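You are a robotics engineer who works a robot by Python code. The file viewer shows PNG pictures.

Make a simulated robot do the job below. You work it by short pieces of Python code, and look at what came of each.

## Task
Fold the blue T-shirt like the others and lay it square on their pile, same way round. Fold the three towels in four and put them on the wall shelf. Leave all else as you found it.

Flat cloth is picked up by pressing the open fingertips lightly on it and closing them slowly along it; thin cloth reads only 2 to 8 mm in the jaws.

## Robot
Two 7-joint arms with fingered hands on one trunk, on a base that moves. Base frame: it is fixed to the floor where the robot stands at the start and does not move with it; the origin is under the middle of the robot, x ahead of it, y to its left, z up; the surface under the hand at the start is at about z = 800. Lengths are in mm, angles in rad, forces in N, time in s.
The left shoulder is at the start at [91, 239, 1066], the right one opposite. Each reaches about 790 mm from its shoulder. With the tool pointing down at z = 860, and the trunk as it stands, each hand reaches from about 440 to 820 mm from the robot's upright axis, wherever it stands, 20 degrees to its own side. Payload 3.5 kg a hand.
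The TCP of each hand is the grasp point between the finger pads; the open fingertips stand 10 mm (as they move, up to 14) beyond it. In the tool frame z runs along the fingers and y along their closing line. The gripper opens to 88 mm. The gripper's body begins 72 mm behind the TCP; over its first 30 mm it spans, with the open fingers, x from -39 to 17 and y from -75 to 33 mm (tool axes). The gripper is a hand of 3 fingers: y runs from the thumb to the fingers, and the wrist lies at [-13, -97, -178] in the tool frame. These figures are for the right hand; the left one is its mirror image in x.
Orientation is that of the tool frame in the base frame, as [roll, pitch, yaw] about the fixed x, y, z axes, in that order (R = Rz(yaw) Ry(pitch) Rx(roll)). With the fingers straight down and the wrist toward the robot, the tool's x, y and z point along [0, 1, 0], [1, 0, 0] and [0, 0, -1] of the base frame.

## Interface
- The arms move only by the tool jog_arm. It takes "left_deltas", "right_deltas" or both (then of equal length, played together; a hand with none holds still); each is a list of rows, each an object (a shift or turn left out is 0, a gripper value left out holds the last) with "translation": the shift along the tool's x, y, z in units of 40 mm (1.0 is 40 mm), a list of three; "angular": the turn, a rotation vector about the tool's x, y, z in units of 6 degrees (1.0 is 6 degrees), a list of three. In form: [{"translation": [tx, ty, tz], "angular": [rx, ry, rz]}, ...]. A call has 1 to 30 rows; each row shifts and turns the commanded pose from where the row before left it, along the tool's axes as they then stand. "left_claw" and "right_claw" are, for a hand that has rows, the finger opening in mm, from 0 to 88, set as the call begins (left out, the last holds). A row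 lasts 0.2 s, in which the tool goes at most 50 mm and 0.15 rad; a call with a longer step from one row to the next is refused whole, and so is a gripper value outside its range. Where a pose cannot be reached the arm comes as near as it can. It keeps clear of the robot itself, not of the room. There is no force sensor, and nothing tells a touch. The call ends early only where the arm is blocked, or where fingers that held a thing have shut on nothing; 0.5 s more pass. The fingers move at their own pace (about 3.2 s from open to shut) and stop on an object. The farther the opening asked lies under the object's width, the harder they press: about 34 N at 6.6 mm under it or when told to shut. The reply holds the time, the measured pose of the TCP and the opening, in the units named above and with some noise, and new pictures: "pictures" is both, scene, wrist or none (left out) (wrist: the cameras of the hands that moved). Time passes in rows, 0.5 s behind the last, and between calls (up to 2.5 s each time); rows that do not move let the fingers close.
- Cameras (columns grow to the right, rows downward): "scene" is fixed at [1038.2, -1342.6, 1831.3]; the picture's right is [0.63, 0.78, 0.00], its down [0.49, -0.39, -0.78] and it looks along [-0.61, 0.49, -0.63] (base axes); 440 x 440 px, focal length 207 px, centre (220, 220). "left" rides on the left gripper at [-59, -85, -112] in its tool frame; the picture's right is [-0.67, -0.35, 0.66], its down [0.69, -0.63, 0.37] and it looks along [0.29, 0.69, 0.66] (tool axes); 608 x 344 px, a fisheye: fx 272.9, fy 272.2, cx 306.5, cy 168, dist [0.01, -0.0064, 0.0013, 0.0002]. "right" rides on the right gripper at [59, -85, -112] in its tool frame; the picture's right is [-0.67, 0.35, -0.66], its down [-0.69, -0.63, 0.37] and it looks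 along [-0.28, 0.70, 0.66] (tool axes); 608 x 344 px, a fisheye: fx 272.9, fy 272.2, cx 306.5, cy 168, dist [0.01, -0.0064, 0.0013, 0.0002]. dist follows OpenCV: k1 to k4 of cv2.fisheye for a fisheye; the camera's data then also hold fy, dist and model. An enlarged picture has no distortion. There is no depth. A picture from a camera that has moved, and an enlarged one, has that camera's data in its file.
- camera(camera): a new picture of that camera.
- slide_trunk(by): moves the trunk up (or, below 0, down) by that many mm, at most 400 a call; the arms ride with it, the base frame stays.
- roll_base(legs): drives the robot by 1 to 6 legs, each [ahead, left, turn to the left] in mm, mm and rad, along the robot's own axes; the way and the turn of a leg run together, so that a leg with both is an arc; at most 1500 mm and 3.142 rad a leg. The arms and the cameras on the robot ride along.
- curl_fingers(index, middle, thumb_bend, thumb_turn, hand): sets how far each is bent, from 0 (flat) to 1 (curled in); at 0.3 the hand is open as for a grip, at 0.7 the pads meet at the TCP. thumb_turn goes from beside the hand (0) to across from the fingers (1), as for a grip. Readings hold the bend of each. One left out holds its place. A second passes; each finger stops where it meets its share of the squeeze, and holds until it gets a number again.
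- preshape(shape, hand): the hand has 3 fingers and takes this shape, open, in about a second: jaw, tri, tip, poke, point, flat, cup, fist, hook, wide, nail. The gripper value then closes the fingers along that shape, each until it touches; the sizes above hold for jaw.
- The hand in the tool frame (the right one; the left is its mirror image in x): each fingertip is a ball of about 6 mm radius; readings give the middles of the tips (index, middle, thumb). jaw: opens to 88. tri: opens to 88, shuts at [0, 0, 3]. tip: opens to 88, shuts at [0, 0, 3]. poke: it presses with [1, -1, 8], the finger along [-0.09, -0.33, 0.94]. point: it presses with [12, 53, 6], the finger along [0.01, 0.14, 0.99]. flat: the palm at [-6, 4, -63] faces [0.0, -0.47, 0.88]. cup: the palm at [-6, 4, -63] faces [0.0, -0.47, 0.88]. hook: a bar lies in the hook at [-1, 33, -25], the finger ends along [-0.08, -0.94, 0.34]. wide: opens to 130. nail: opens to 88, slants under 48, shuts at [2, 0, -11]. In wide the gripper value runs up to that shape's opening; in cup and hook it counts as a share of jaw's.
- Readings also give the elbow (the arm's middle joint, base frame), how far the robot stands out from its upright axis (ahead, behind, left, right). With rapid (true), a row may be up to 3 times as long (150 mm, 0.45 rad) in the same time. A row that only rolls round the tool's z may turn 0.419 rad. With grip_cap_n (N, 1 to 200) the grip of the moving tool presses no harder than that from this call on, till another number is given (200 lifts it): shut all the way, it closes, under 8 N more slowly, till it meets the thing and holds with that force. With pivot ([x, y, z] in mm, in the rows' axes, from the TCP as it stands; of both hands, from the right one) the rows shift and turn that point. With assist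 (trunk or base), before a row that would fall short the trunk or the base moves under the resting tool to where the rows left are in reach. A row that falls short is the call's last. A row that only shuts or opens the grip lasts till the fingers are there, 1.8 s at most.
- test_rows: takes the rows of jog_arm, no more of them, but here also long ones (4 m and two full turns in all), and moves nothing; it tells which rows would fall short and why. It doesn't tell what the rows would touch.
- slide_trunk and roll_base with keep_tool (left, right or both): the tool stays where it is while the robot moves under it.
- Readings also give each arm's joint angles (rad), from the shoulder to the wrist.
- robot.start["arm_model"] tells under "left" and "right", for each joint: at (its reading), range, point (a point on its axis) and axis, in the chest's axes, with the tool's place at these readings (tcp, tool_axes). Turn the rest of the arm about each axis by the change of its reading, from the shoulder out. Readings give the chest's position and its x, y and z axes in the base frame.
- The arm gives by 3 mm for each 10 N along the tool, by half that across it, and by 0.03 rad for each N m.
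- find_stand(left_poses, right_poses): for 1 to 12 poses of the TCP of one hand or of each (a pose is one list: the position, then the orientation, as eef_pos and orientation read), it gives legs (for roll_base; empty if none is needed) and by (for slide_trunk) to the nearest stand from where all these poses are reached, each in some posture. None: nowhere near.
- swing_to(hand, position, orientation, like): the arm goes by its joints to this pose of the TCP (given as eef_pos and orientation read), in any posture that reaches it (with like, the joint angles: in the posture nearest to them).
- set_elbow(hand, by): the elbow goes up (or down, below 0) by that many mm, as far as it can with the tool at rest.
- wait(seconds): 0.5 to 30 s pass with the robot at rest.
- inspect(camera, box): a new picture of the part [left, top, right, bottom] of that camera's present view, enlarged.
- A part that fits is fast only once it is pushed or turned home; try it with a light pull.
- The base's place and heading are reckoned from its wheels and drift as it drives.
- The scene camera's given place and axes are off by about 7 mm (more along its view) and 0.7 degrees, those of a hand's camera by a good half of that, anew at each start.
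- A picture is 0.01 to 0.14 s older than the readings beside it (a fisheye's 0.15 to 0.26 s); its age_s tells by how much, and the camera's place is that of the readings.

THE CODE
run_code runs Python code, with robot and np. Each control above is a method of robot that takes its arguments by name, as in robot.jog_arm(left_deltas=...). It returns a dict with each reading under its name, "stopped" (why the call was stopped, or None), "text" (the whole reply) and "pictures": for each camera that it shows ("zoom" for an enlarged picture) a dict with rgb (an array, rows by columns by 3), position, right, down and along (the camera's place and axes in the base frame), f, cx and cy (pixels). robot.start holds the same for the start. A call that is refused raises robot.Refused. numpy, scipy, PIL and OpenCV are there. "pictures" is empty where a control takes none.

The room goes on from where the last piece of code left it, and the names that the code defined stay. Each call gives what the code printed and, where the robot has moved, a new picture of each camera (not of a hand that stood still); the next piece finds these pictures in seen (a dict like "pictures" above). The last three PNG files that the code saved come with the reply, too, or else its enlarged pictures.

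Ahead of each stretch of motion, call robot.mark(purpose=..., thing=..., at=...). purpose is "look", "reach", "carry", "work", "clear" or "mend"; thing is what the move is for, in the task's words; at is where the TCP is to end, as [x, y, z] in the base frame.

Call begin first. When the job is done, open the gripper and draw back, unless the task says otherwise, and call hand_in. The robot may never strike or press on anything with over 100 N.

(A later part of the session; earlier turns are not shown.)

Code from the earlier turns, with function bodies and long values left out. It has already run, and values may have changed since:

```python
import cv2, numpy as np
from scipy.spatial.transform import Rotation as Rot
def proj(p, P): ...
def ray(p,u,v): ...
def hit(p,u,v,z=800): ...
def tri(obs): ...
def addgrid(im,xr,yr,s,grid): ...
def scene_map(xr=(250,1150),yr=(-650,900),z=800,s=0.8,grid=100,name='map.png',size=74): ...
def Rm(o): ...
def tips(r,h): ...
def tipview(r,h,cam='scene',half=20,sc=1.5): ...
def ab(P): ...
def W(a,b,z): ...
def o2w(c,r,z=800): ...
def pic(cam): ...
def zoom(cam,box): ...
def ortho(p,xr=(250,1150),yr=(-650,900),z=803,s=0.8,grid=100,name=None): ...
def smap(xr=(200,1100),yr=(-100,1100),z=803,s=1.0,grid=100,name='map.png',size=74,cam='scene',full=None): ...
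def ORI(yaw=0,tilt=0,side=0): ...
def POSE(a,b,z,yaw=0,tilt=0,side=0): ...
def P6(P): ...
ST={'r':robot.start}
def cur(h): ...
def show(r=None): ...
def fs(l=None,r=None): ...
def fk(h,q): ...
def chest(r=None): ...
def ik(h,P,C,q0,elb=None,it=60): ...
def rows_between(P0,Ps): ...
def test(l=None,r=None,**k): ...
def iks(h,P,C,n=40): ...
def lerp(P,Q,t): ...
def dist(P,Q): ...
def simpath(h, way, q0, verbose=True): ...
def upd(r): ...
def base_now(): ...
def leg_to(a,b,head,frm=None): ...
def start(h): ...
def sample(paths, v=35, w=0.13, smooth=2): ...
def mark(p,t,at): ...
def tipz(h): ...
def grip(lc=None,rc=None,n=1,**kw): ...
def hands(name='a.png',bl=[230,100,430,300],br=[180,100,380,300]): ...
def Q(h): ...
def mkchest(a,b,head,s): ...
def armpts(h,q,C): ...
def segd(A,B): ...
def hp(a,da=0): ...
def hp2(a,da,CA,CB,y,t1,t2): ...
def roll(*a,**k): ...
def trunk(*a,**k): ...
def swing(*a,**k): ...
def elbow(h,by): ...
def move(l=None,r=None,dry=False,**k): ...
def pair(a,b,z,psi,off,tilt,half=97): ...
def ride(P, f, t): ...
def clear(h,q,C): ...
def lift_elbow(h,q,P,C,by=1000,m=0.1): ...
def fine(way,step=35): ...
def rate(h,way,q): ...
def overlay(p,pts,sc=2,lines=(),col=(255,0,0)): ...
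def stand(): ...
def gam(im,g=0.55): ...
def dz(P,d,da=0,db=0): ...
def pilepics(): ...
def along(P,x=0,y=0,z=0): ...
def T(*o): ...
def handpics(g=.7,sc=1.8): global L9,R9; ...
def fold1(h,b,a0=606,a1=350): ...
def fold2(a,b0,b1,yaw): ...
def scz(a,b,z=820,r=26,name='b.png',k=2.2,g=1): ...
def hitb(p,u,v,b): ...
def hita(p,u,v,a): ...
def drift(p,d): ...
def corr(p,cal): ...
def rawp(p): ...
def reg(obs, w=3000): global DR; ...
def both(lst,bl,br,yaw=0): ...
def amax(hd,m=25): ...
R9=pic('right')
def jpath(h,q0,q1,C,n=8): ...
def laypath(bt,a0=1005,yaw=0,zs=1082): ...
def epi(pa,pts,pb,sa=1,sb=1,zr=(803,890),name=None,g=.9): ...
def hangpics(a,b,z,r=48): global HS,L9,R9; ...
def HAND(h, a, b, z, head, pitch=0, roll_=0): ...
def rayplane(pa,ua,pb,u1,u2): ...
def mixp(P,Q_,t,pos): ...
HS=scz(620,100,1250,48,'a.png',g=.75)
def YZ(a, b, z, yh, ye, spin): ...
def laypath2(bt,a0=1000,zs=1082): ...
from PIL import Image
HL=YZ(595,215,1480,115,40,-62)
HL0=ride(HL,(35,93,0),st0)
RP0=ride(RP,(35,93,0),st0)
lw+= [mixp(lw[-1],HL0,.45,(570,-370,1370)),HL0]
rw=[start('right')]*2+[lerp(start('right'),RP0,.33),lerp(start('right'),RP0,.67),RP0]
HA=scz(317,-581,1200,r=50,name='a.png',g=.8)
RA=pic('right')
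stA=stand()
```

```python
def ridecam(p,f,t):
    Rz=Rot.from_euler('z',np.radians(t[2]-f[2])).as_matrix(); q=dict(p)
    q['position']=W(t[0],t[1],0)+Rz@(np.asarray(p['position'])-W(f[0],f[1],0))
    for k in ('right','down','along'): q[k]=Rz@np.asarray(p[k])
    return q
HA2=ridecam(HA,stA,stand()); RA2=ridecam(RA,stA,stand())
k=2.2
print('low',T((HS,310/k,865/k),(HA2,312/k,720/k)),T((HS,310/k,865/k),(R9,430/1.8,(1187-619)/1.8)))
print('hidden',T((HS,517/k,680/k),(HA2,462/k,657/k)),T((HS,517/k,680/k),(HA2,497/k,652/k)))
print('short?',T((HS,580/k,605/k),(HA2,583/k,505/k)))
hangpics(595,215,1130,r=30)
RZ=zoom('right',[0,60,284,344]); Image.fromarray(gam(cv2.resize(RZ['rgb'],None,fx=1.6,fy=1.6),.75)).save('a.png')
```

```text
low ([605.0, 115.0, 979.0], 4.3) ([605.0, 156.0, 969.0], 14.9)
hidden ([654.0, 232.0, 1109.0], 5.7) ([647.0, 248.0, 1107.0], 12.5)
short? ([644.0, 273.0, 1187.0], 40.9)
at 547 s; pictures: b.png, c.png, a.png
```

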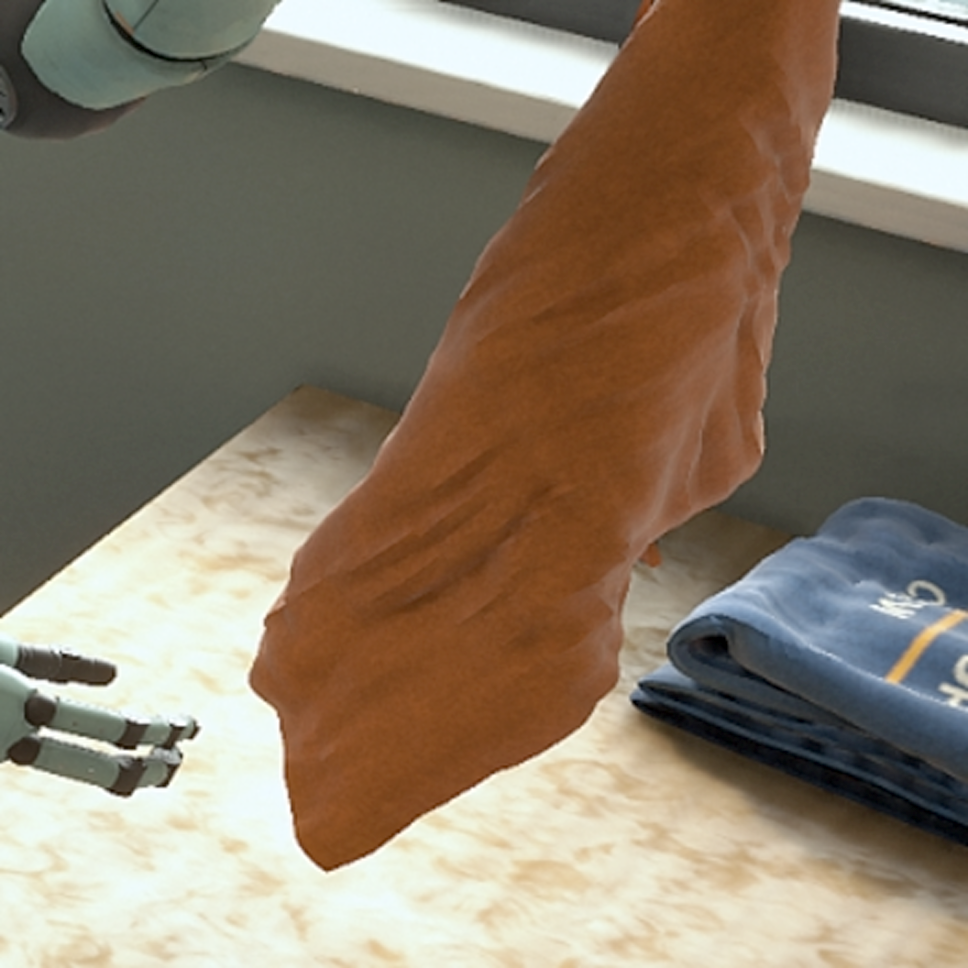

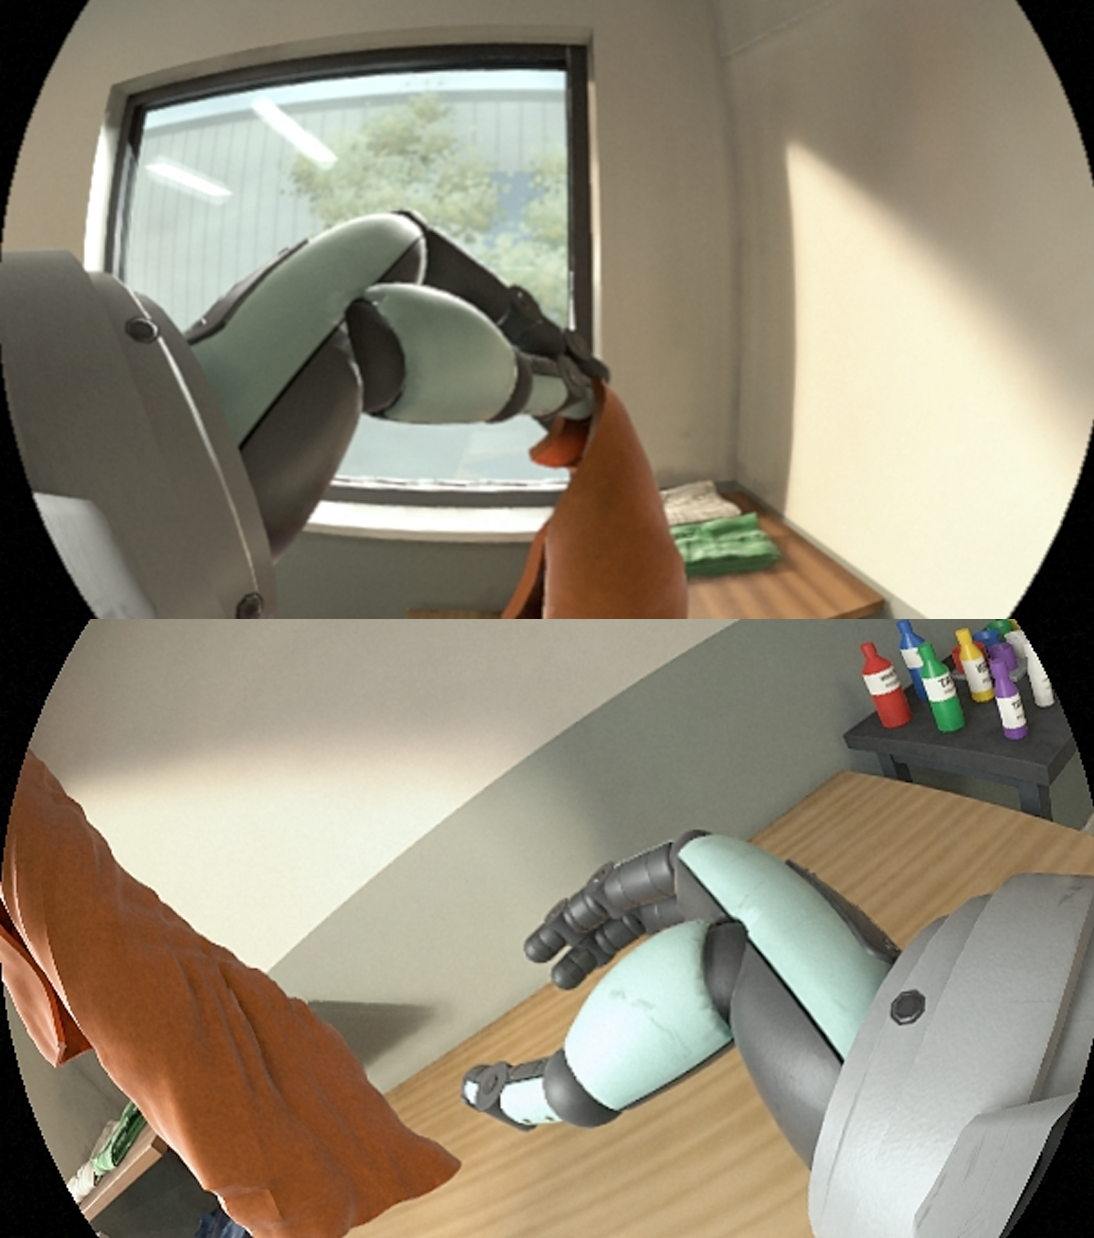

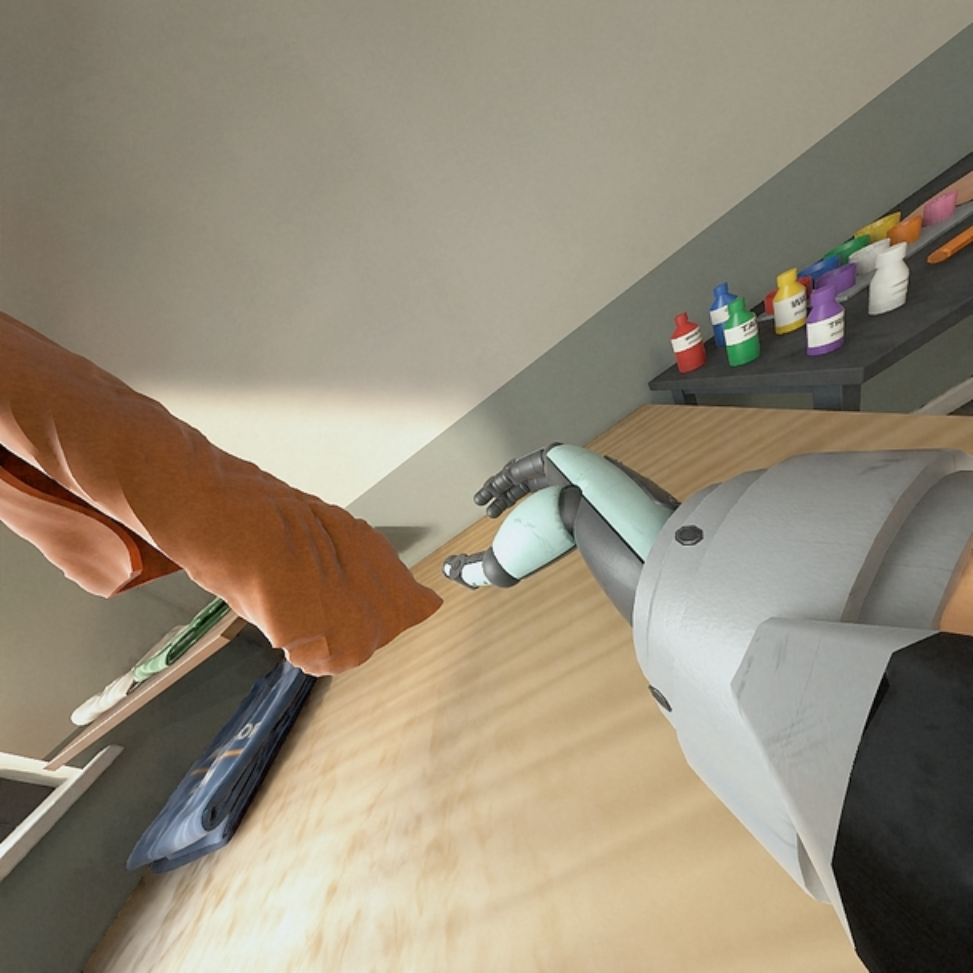

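```python
tw=[YZ(597,214,1485,115-155*t,40+10*t,-62*(1-t)) for t in (.25,.5,.75,1)]
tw=[(W(597-7*t,214,1480+20*t),P[1]) for P,t in zip(tw,(.25,.5,.75,1))]
print(dist(start('left'),tw[-1]))
simpath('left',[(start('left'),chest())]+[(P,chest()) for P in tw],Q('left'))
move(tw,dry=True,w=.11)
```

```text
(np.float64(23.785766638976376), np.float64(1.9959561573237328))
  left [ 599.  213. 1478.] q [ 1.8  -0.05 -0.12  0.87 -0.47 -2.4   2.32] elb [ 357.  196. 1282.] margin 0.35 err 0.1
  left [ 595.  214. 1485.] q [ 1.67  0.04 -0.12  1.41 -0.11 -2.25  1.78] elb [ 375.  234. 1252.] margin 0.37 err 0.1
  left [ 594.  214. 1490.] q [ 1.62  0.12  0.05  1.65  0.34 -2.16  1.35] elb [ 383.  264. 1247.] margin 0.46 err 0.0
  left [ 592.  214. 1495.] q [ 1.61  0.21  0.23  1.67  0.84 -2.07  0.95] elb [ 388.  298. 1251.] margin 0.54 err 0.0
  left [ 590.  214. 1500.] q [ 1.61  0.3   0.39  1.5   1.31 -1.96  0.51] elb [ 389.  326. 1260.] margin 0.63 err 0.0
19 rows: every row is in reach
at 549 s; pictures: scene
```

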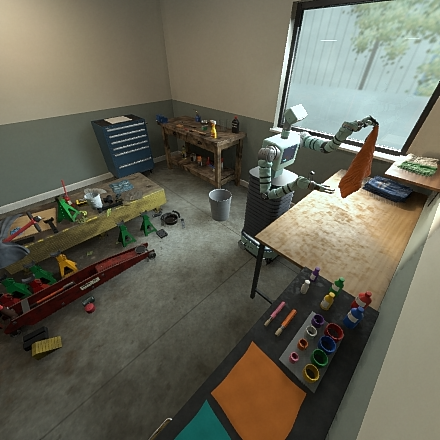

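```python
mark('work','orange towel',tw[-1])
move(tw,w=.11,hold=3)
show()
hangpics(595,215,1150,r=34)
```

```text
left tcp [ 590.5  213.8 1499.5] zdir [ 0.59 -0.49 -0.64] ydir [ 0.49 -0.41  0.77] w 0.0 elbow [ 389.  353. 1259.] q [1.58, 0.38, 0.28, 1.51, 1.37, -1.87, 0.55]
right tcp [ 549.5   13.1 1084.6] zdir [ 0.53  0.84 -0.14] ydir [ 0.85 -0.53 -0.  ] w 42.4 elbow [ 157. -188.  935.] q [0.26, 0.18, -0.24, 2.15, 0.39, -0.96, 1.87]
base [38. 98.] -0.1 chest [  29.   96. 1223.] bow 3.9 trunk [-298.0, 156.0] t 554.6 stopped None
at 555 s; pictures: scene, left, b.png, c.png
```

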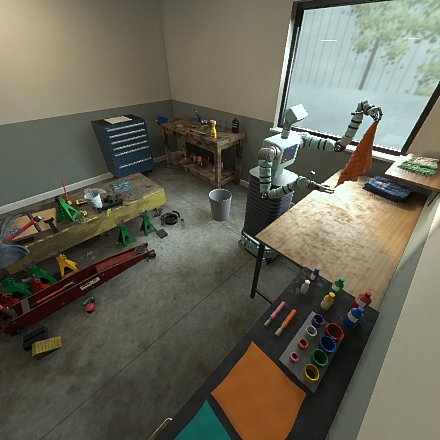

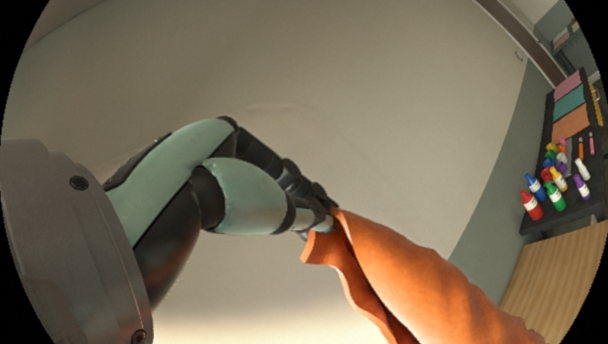

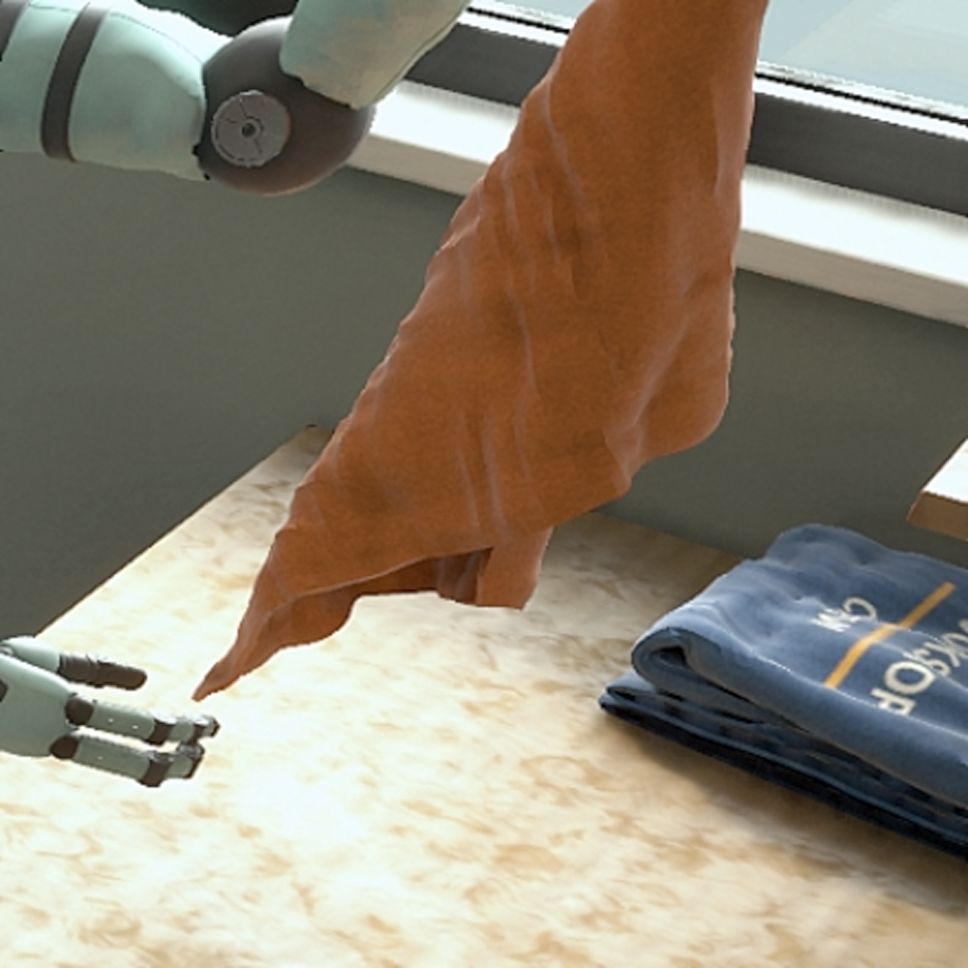

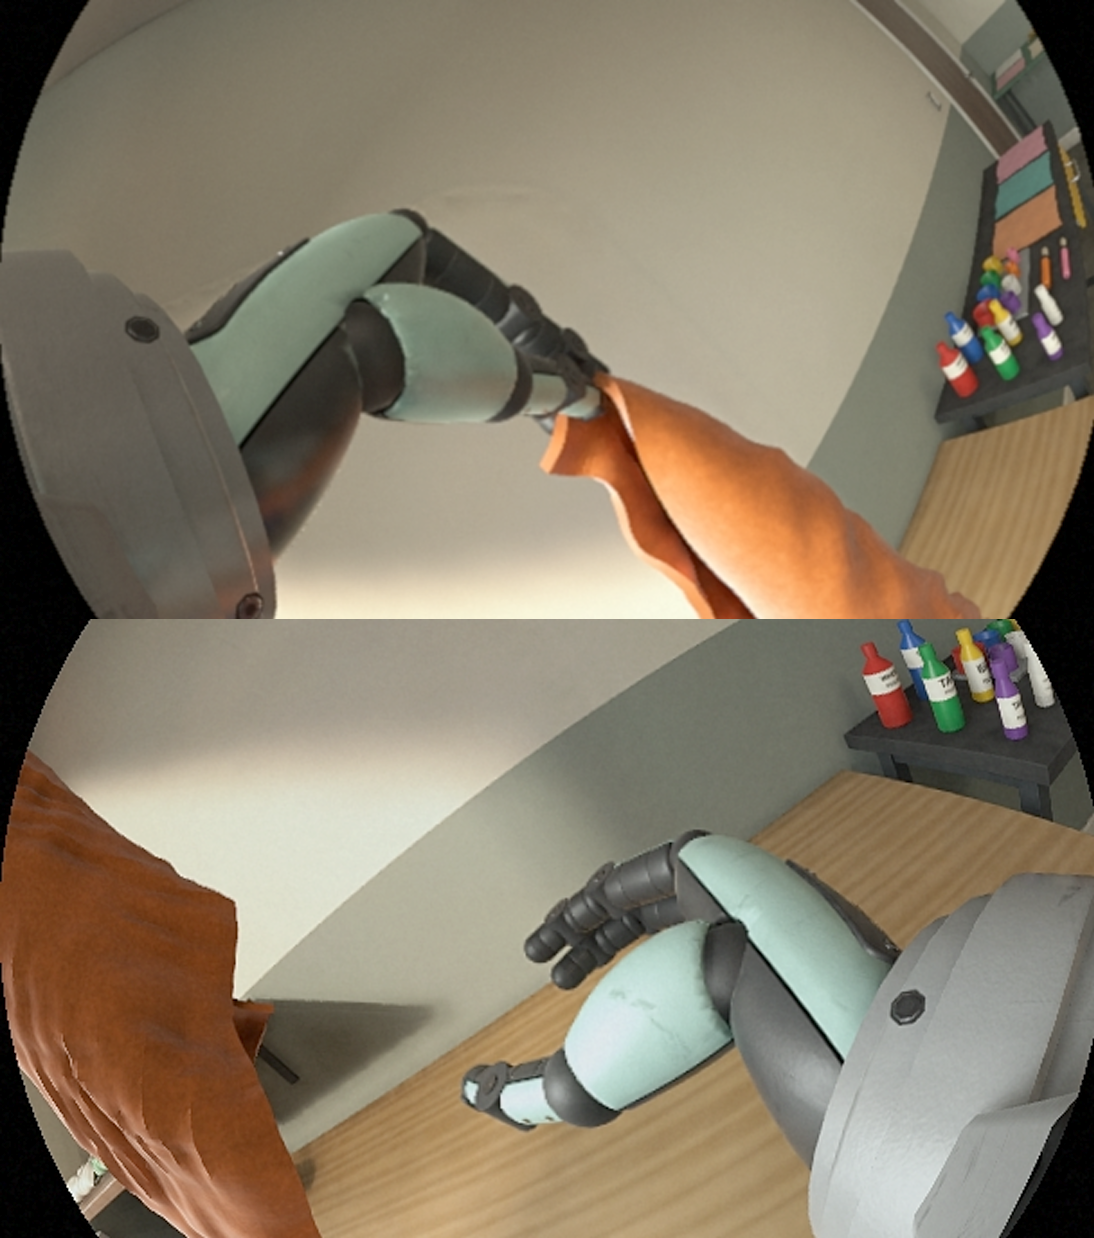

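```python
HS0=HS; R90=R9
print('L',T((HS,478/k,603/k),(R9,273/1.8,(1005-619)/1.8)),T((HS,525/k,607/k),(R9,273/1.8,(1005-619)/1.8)))
RZ=zoom('right',[90,150,210,270]); Image.fromarray(gam(cv2.resize(RZ['rgb'],None,fx=1.6,fy=1.6),.6)).save('a.png')
HS=scz(590,200,1100,r=20,name='b.png',g=.7); handpics(.7)
```

```text
L ([622.0, 144.0, 1124.0], 0.7) ([639.0, 160.0, 1122.0], 0.2)
at 555 s; pictures: a.png, b.png, c.png
```

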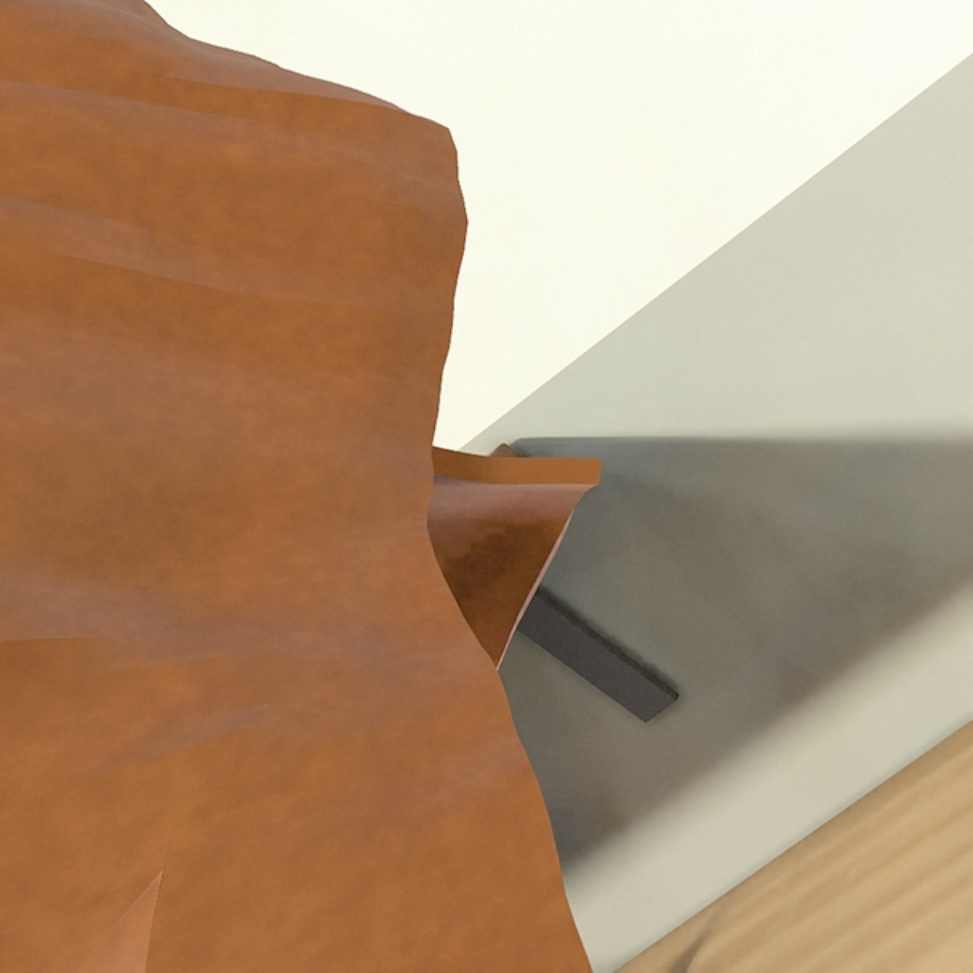

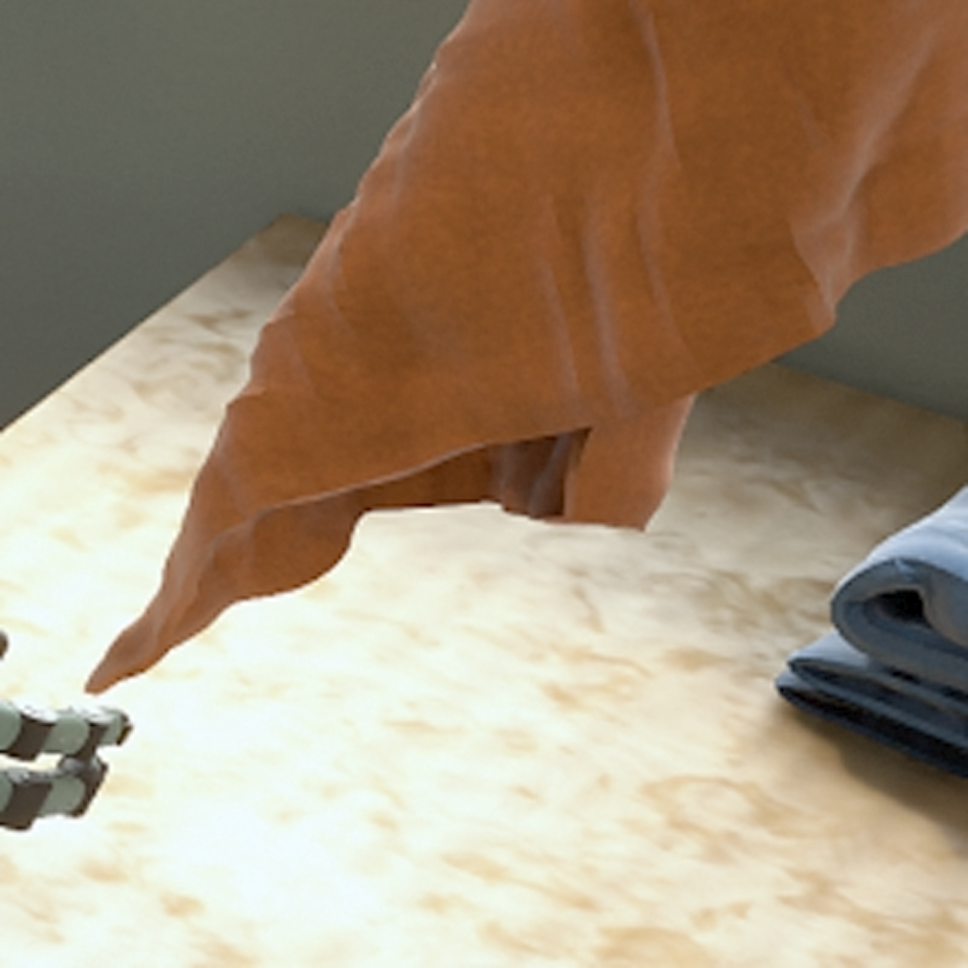

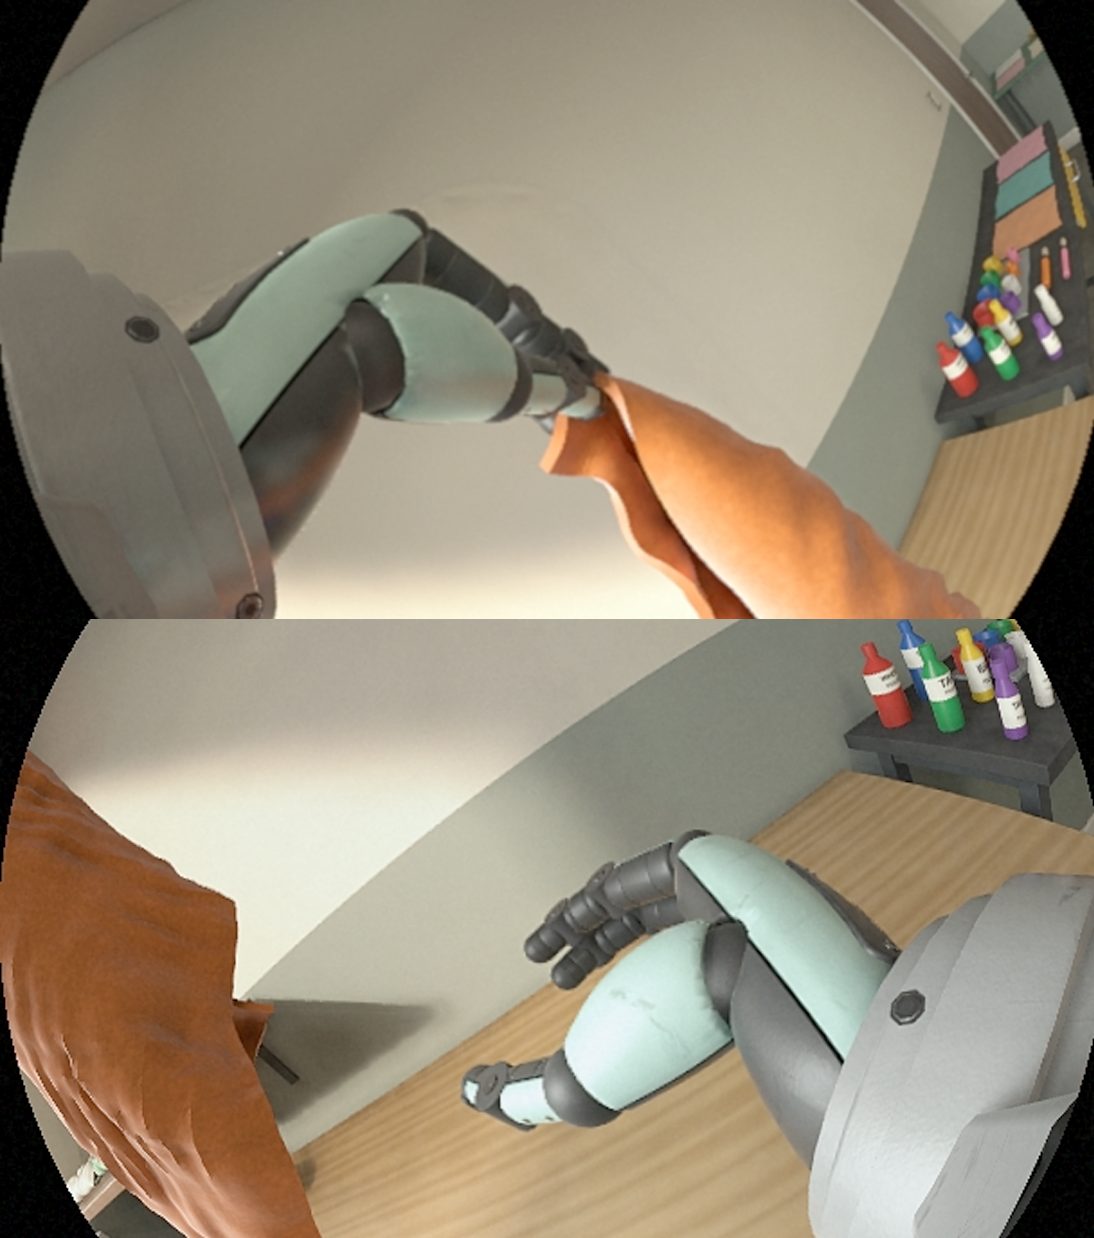

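```python
def curve3(pa,pts,sa,pb,pl,sb):
    pl=np.array(pl,float)/sb; out=[]
    for uv in pts:
        best=None
        for i in range(len(pl)-1):
            for t in np.linspace(0,1,25):
                q=pl[i]+(pl[i+1]-pl[i])*t
                X,e=tri([(pa,uv[0]/sa,uv[1]/sa),(pb,q[0],q[1])])
                if best is None or max(e)<best[0]: best=(max(e),X,q*sb)
        print(uv,ab(best[1]).round(),round(best[0],1),best[2].round()); out.append(best[1])
    return out
print('hem'); hem=curve3(RZ,[(455,140),(467,220),(440,380),(428,525),(497,670),(545,780),(592,970)],1.6,HS,[(965,235),(860,278),(835,320),(695,395),(590,428),(440,460),(260,510),(215,540),(88,692)],2.2)
print('flap'); fl=curve3(RZ,[(598,472),(570,520),(535,590),(497,670)],1.6,HS,[(645,528),(565,517),(530,517),(500,502),(365,512)],2.2)
print('edge'); fl=curve3(RZ,[(598,472),(530,470),(440,462)],1.6,HS,[(645,528),(668,490),(680,430),(695,397)],2.2)
print('edge alt'); fl=curve3(RZ,[(598,472),(530,470),(440,462)],1.6,HS,[(565,517),(568,475),(590,430)],2.2)
print(ab(HS['position']),ab(RZ['position']))
```

```text
hem
(455, 140) [ 641.  132. 1175.] 0.2 [701. 392.]
(467, 220) [ 630.  133. 1165.] 0.1 [647. 410.]
(440, 380) [ 617.  147. 1149.] 0.1 [594. 427.]
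(428, 525) [ 599.  152. 1135.] 0.0 [515. 444.]
(497, 670) [ 572.  135. 1119.] 0.0 [372. 479.]
(545, 780) [ 557.  128. 1109.] 0.2 [298. 500.]
(592, 970) [ 542.  129. 1092.] 0.0 [226. 532.]
flap
(598, 472) [ 606.  133. 1126.] 0.0 [502. 503.]
(570, 520) [ 604.  141. 1123.] 0.2 [500. 502.]
(535, 590) [ 602.  152. 1118.] 0.3 [500. 502.]
(497, 670) [ 599.  165. 1112.] 0.3 [500. 502.]
edge
(598, 472) [ 638.  161. 1120.] 0.1 [646. 526.]
(530, 470) [ 638.  169. 1128.] 0.0 [665. 495.]
(440, 462) [ 634.  175. 1138.] 0.1 [676. 450.]
edge alt
(598, 472) [ 620.  145. 1124.] 0.0 [565. 514.]
(530, 470) [ 616.  149. 1131.] 0.0 [568. 482.]
(440, 462) [ 615.  157. 1140.] 0.1 [584. 443.]
[  908.71007811 -1422.10751529  1830.49987957] [ 422.35924303  -28.13156458 1157.95495405]
at 555 s; pictures: none, as the robot has not moved
```

```python
apex=W(590,214,1499)
hp=np.array(hem); hp=np.vstack([hp[i]+(hp[i+1]-hp[i])*t for i in range(len(hp)-1) for t in np.linspace(0,1,6)])
sheet=np.vstack([hp+(apex-hp)*t for t in np.linspace(0,.3,12)])
def hclear(P,w=34):
    t=w/2+7
    caps={'thumb':[((0,-t,2),6),((0,-t-4,-12),9),((0,-t-10,-30),11),((0,-t-14,-50),16),((0,-40,-75),19)],
          'index':[((5,t,2),6),((6,t+8,-10),8),((7,t+16,-30),9),((8,t+12,-55),10)],'palm':[((0,0,-80),22),((0,-30,-105),38)],'cam':[((59,-85,-112),22)]}
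    return {k:round(float(min(np.linalg.norm(sheet-(P[0]+P[1]@np.array(c)),axis=1).min()-r-3 for c,r in v))) for k,v in caps.items()}
for hd in (55,70,85):
    for pt in (-10,-22,-32):
        for rl in (-15,-30):
            P=HAND('right',630,172,1140,hd,pt,rl)
            way=[(start('right'),chest()),(along(P,z=-70),chest()),(P,chest())]
            r_=rate('right',way,Q('right'))
            print(hd,pt,rl,hclear(P),r_[:3])
```

```text
55 -10 -15 {'thumb': -17, 'index': 8, 'palm': -16, 'cam': 41} (np.float64(0.3), 0.03, (135, 'table'))
55 -10 -30 {'thumb': -16, 'index': -2, 'palm': -17, 'cam': 39} (np.float64(0.3), 0.03, (132, 'table'))
55 -22 -15 {'thumb': -8, 'index': 12, 'palm': -23, 'cam': 38} (np.float64(0.4), 0.03, (131, 'table'))
55 -22 -30 {'thumb': 0, 'index': 4, 'palm': -19, 'cam': 35} (np.float64(0.2), 0.03, (119, 'table'))
55 -32 -15 {'thumb': 4, 'index': 12, 'palm': -18, 'cam': 33} (np.float64(0.0), 0.03, (104, 'table'))
55 -32 -30 {'thumb': 12, 'index': 4, 'palm': -11, 'cam': 32} (np.float64(0.2), 0.03, (85, 'table'))
70 -10 -15 {'thumb': -16, 'index': 14, 'palm': 3, 'cam': 42} (np.float64(0.0), 0.36, (124, 'table'))
70 -10 -30 {'thumb': -7, 'index': 4, 'palm': 3, 'cam': 35} (np.float64(0.0), 0.37, (124, 'table'))
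70 -22 -15 {'thumb': -6, 'index': 19, 'palm': -1, 'cam': 37} (np.float64(0.0), 0.27, (122, 'table'))
70 -22 -30 {'thumb': 3, 'index': 9, 'palm': 2, 'cam': 27} (np.float64(0.0), 0.25, (119, 'table'))
70 -32 -15 {'thumb': 2, 'index': 20, 'palm': 1, 'cam': 30} (np.float64(0.0), 0.21, (104, 'table'))
70 -32 -30 {'thumb': 12, 'index': 12, 'palm': 6, 'cam': 20} (np.float64(0.0), 0.17, (85, 'table'))
85 -10 -15 {'thumb': -8, 'index': 21, 'palm': 24, 'cam': 55} (np.float64(0.6), 0.37, (132, 'table'))
85 -10 -30 {'thumb': 1, 'index': 11, 'palm': 25, 'cam': 46} (np.float64(0.6), 0.37, (133, 'table'))
85 -22 -15 {'thumb': -2, 'index': 26, 'palm': 21, 'cam': 50} (np.float64(0.6), 0.37, (131, 'table'))
85 -22 -30 {'thumb': 6, 'index': 16, 'palm': 23, 'cam': 36} (np.float64(0.6), 0.37, (119, 'table'))
85 -32 -15 {'thumb': 3, 'index': 27, 'palm': 21, 'cam': 42} (np.float64(0.5), 0.37, (104, 'table'))
85 -32 -30 {'thumb': 11, 'index': 19, 'palm': 24, 'cam': 28} (np.float64(0.5), 0.37, (85, 'table'))
at 555 s; pictures: none, as the robot has not moved
```

```python
G=HAND('right',630,172,1140,78,-20,-28)
print(hclear(G,38),hclear(along(G,z=-30),38),hclear(along(G,z=-60),38))
mark('reach','orange towel',G)
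move(r=[along(G,z=-110),along(G,z=-62)],v=[26,16],rc=38)
show()
RZ1=zoom('right',[170,120,370,320]); Image.fromarray(gam(cv2.resize(RZ1['rgb'],None,fx=1.6,fy=1.6),.6)).save('a.png')
HS1=scz(610,170,1130,r=18,name='b.png',g=.7)
```

```text
{'thumb': 1, 'index': 14, 'palm': 13, 'cam': 34} {'thumb': 7, 'index': 13, 'palm': 37, 'cam': 57} {'thumb': 17, 'index': 30, 'palm': 64, 'cam': 83}
left tcp [ 590.5  214.  1499.5] zdir [ 0.59 -0.49 -0.64] ydir [ 0.49 -0.41  0.77] w 0.0 elbow [ 389.  353. 1259.] q [1.58, 0.39, 0.28, 1.52, 1.37, -1.88, 0.55]
right tcp [ 617.6  115.8 1118.9] zdir [0.19 0.92 0.34] ydir [ 0.83 -0.34  0.44] w 38.2 elbow [ 262. -164.  986.] q [0.65, 0.18, -0.47, 1.33, 0.12, 0.47, 1.5]
base [38. 98.] -0.1 chest [  30.   96. 1223.] bow 4.0 trunk [-298.0, 156.0] t 557.4 stopped None
at 558 s; pictures: scene, right, a.png, b.png
```

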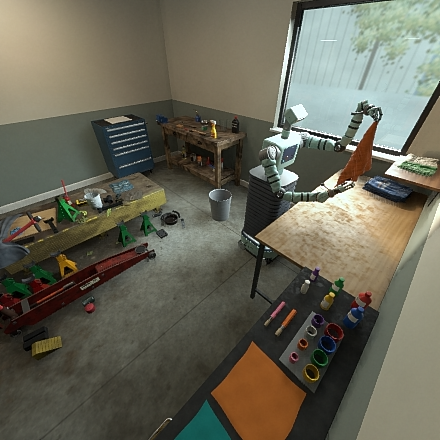

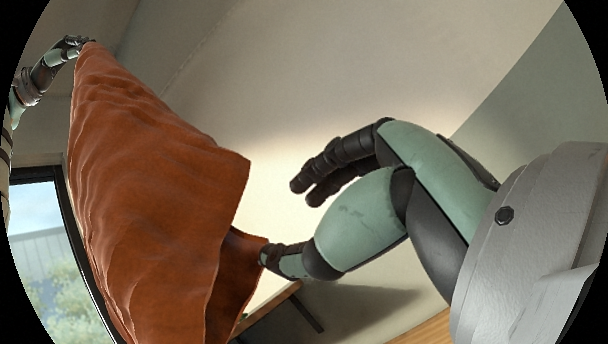

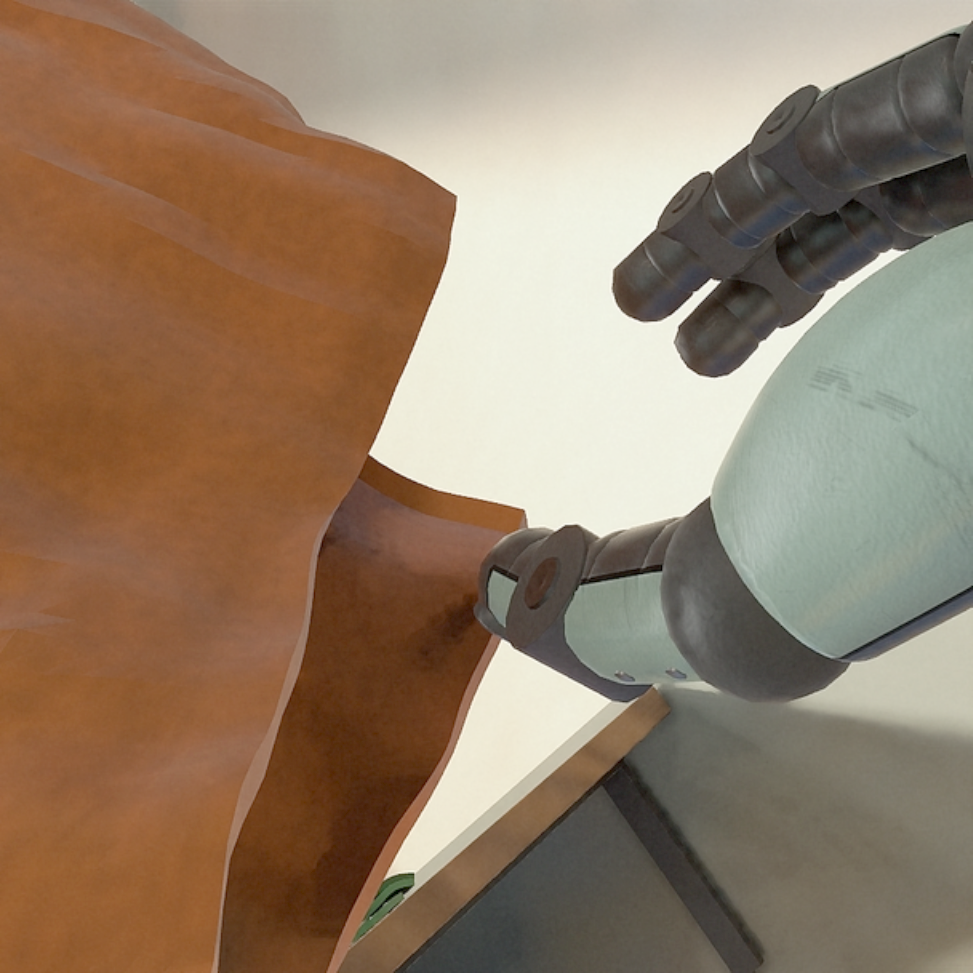

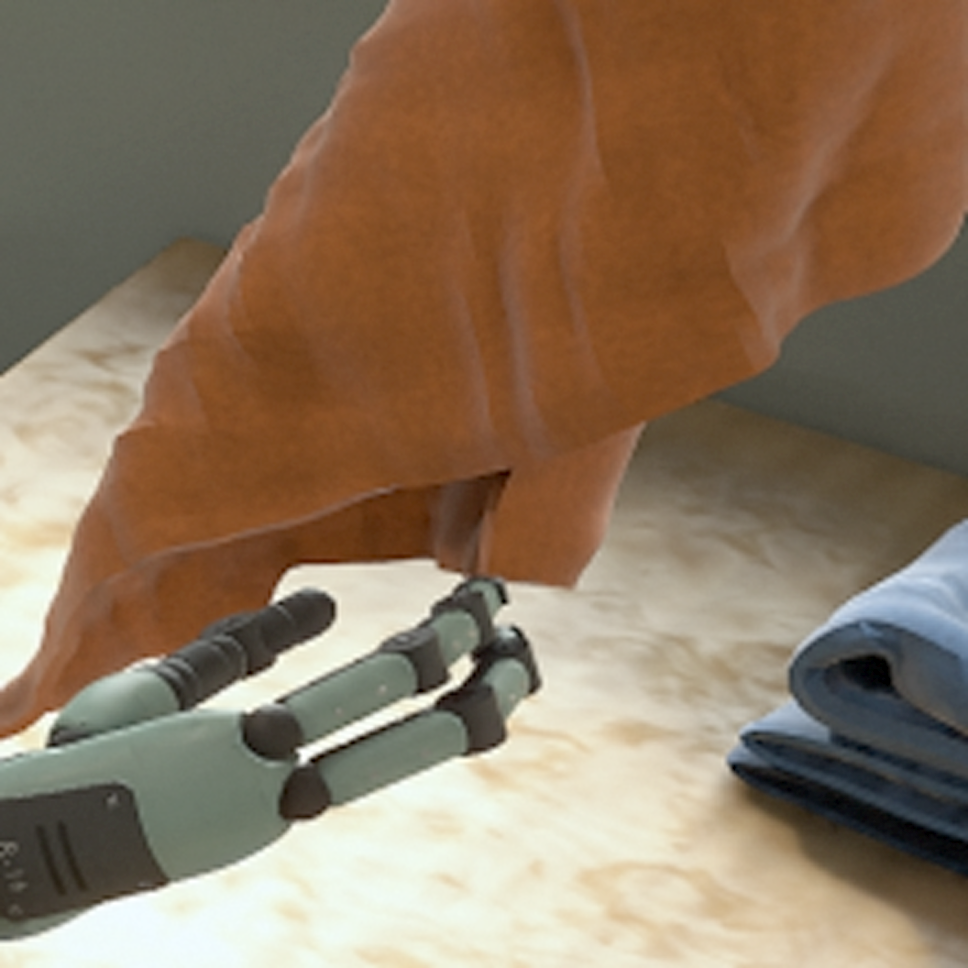

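```python
print('corner',T((RZ,598/1.6,472/1.6),(RZ1,524/1.6,520/1.6)),T((RZ1,524/1.6,520/1.6),(HS1,480/2.2,575/2.2)),T((RZ1,524/1.6,520/1.6),(HS1,575/2.2,586/2.2)))
print('bottom'); be=curve3(RZ,[(598,478),(570,520),(535,590),(497,670)],1.6,RZ1,[(526,530),(497,640),(465,710),(440,780),(385,870),(335,965)],1.6)
print('edge'); le=curve3(RZ,[(598,472),(530,470),(440,462)],1.6,RZ1,[(524,520),(430,503),(362,468)],1.6)
print('hem'); hem2=curve3(RZ,[(455,140),(467,220),(440,380),(428,525),(497,670)],1.6,RZ1,[(455,195),(445,265),(368,455),(320,545),(305,645),(270,745),(232,850),(222,965)],1.6)
print(ab(np.array(tips(ST['r'],'right'))).round())
```

```text
corner ([624.0, 150.0, 1123.0], 1.0) ([618.0, 145.0, 1121.0], 0.0) ([635.0, 160.0, 1123.0], 2.8)
bottom
(598, 478) [ 625.  152. 1122.] 1.1 [526. 530.]
(570, 520) [ 627.  162. 1119.] 0.1 [515. 571.]
(535, 590) [ 628.  179. 1112.] 0.0 [490. 655.]
(497, 670) [ 624.  193. 1106.] 0.0 [455. 739.]
edge
(598, 472) [ 624.  150. 1123.] 1.0 [524. 520.]
(530, 470) [ 630.  162. 1129.] 0.0 [493. 514.]
(440, 462) [ 632.  173. 1138.] 0.1 [434. 504.]
hem
(455, 140) [ 640.  134. 1175.] 1.4 [455. 195.]
(467, 220) [ 627.  131. 1165.] 0.1 [450. 233.]
(440, 380) [ 613.  144. 1149.] 0.2 [400. 376.]
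(428, 525) [ 595.  147. 1136.] 0.1 [346. 496.]
(497, 670) [ 570.  133. 1120.] 0.1 [309. 616.]
[[ 637.  109. 1136.]
 [ 643.  111. 1123.]
 [ 597.  126. 1108.]]
at 558 s; pictures: none, as the robot has not moved
```

```python
tp=list(tips(ST['r'],'right'))
HS1=scz(620,160,1130,r=11,name=None)
Image.fromarray(gam(overlay(HS1,tp+be+le+hem2,sc=2.2),.7)).save('b.png')
RZ2=zoom('right',[215,195,305,285]); Image.fromarray(gam(overlay(RZ2,tp+be+le,sc=1.6),.55)).save('a.png')
print(RZ1['position'],ab(RZ1['position']))
```

```text
[ 488.56413236   82.93925897 1091.97935916] [ 494.61131828   30.55283844 1091.97935916]
at 558 s; pictures: b.png, a.png
```

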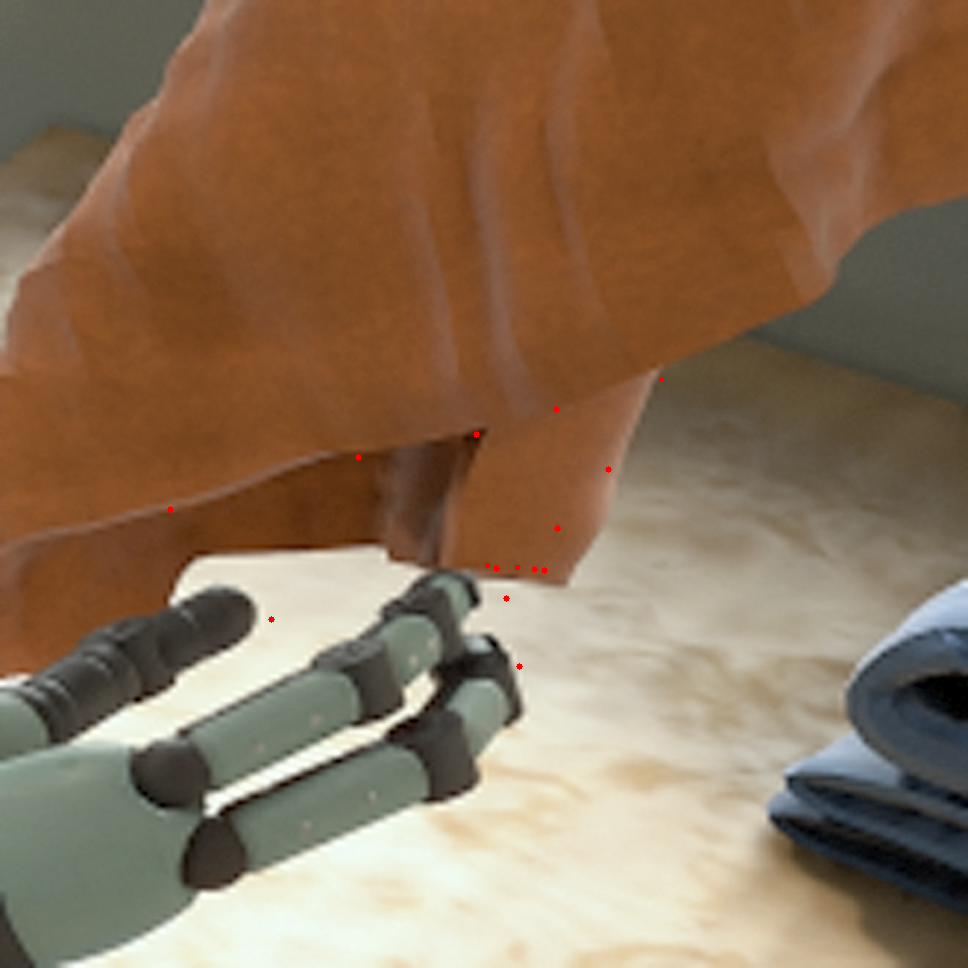

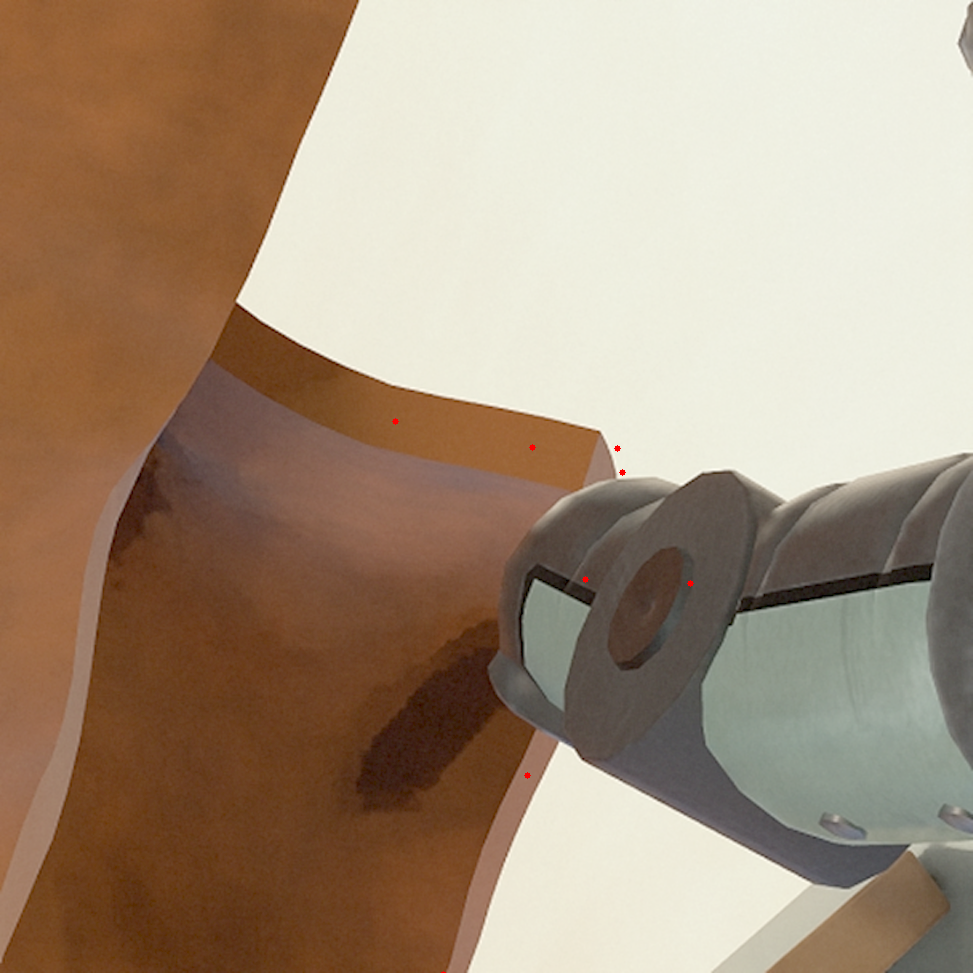

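```python
G=HAND('right',629,181,1138,77,-17,-31)
print(hclear(G,38),hclear(along(G,z=-25),38))
move(r=[along(G,z=-40,x=-3),G],v=[14,10])
show()
RZ3=zoom('right',[190,130,370,310]); Image.fromarray(gam(cv2.resize(RZ3['rgb'],None,fx=1.6,fy=1.6),.55)).save('a.png')
HS2=scz(615,160,1130,r=14,name='b.png',g=.7)
```

```text
{'thumb': 3, 'index': 11, 'palm': 5, 'cam': 27} {'thumb': 6, 'index': 11, 'palm': 25, 'cam': 45}
left tcp [ 590.5  214.6 1499.4] zdir [ 0.59 -0.49 -0.64] ydir [ 0.49 -0.41  0.77] w 0.0 elbow [ 389.  353. 1259.] q [1.58, 0.39, 0.28, 1.52, 1.37, -1.88, 0.55]
right tcp [ 628.7  182.2 1138.5] zdir [0.21 0.93 0.29] ydir [ 0.8  -0.34  0.5 ] w 38.2 elbow [ 280. -110. 1002.] q [0.76, 0.02, -0.44, 1.21, 0.09, 0.43, 1.37]
base [38. 98.] -0.1 chest [  30.   97. 1223.] bow 4.0 trunk [-298.0, 156.0] t 560.0 stopped None
at 560 s; pictures: scene, right, a.png, b.png
```

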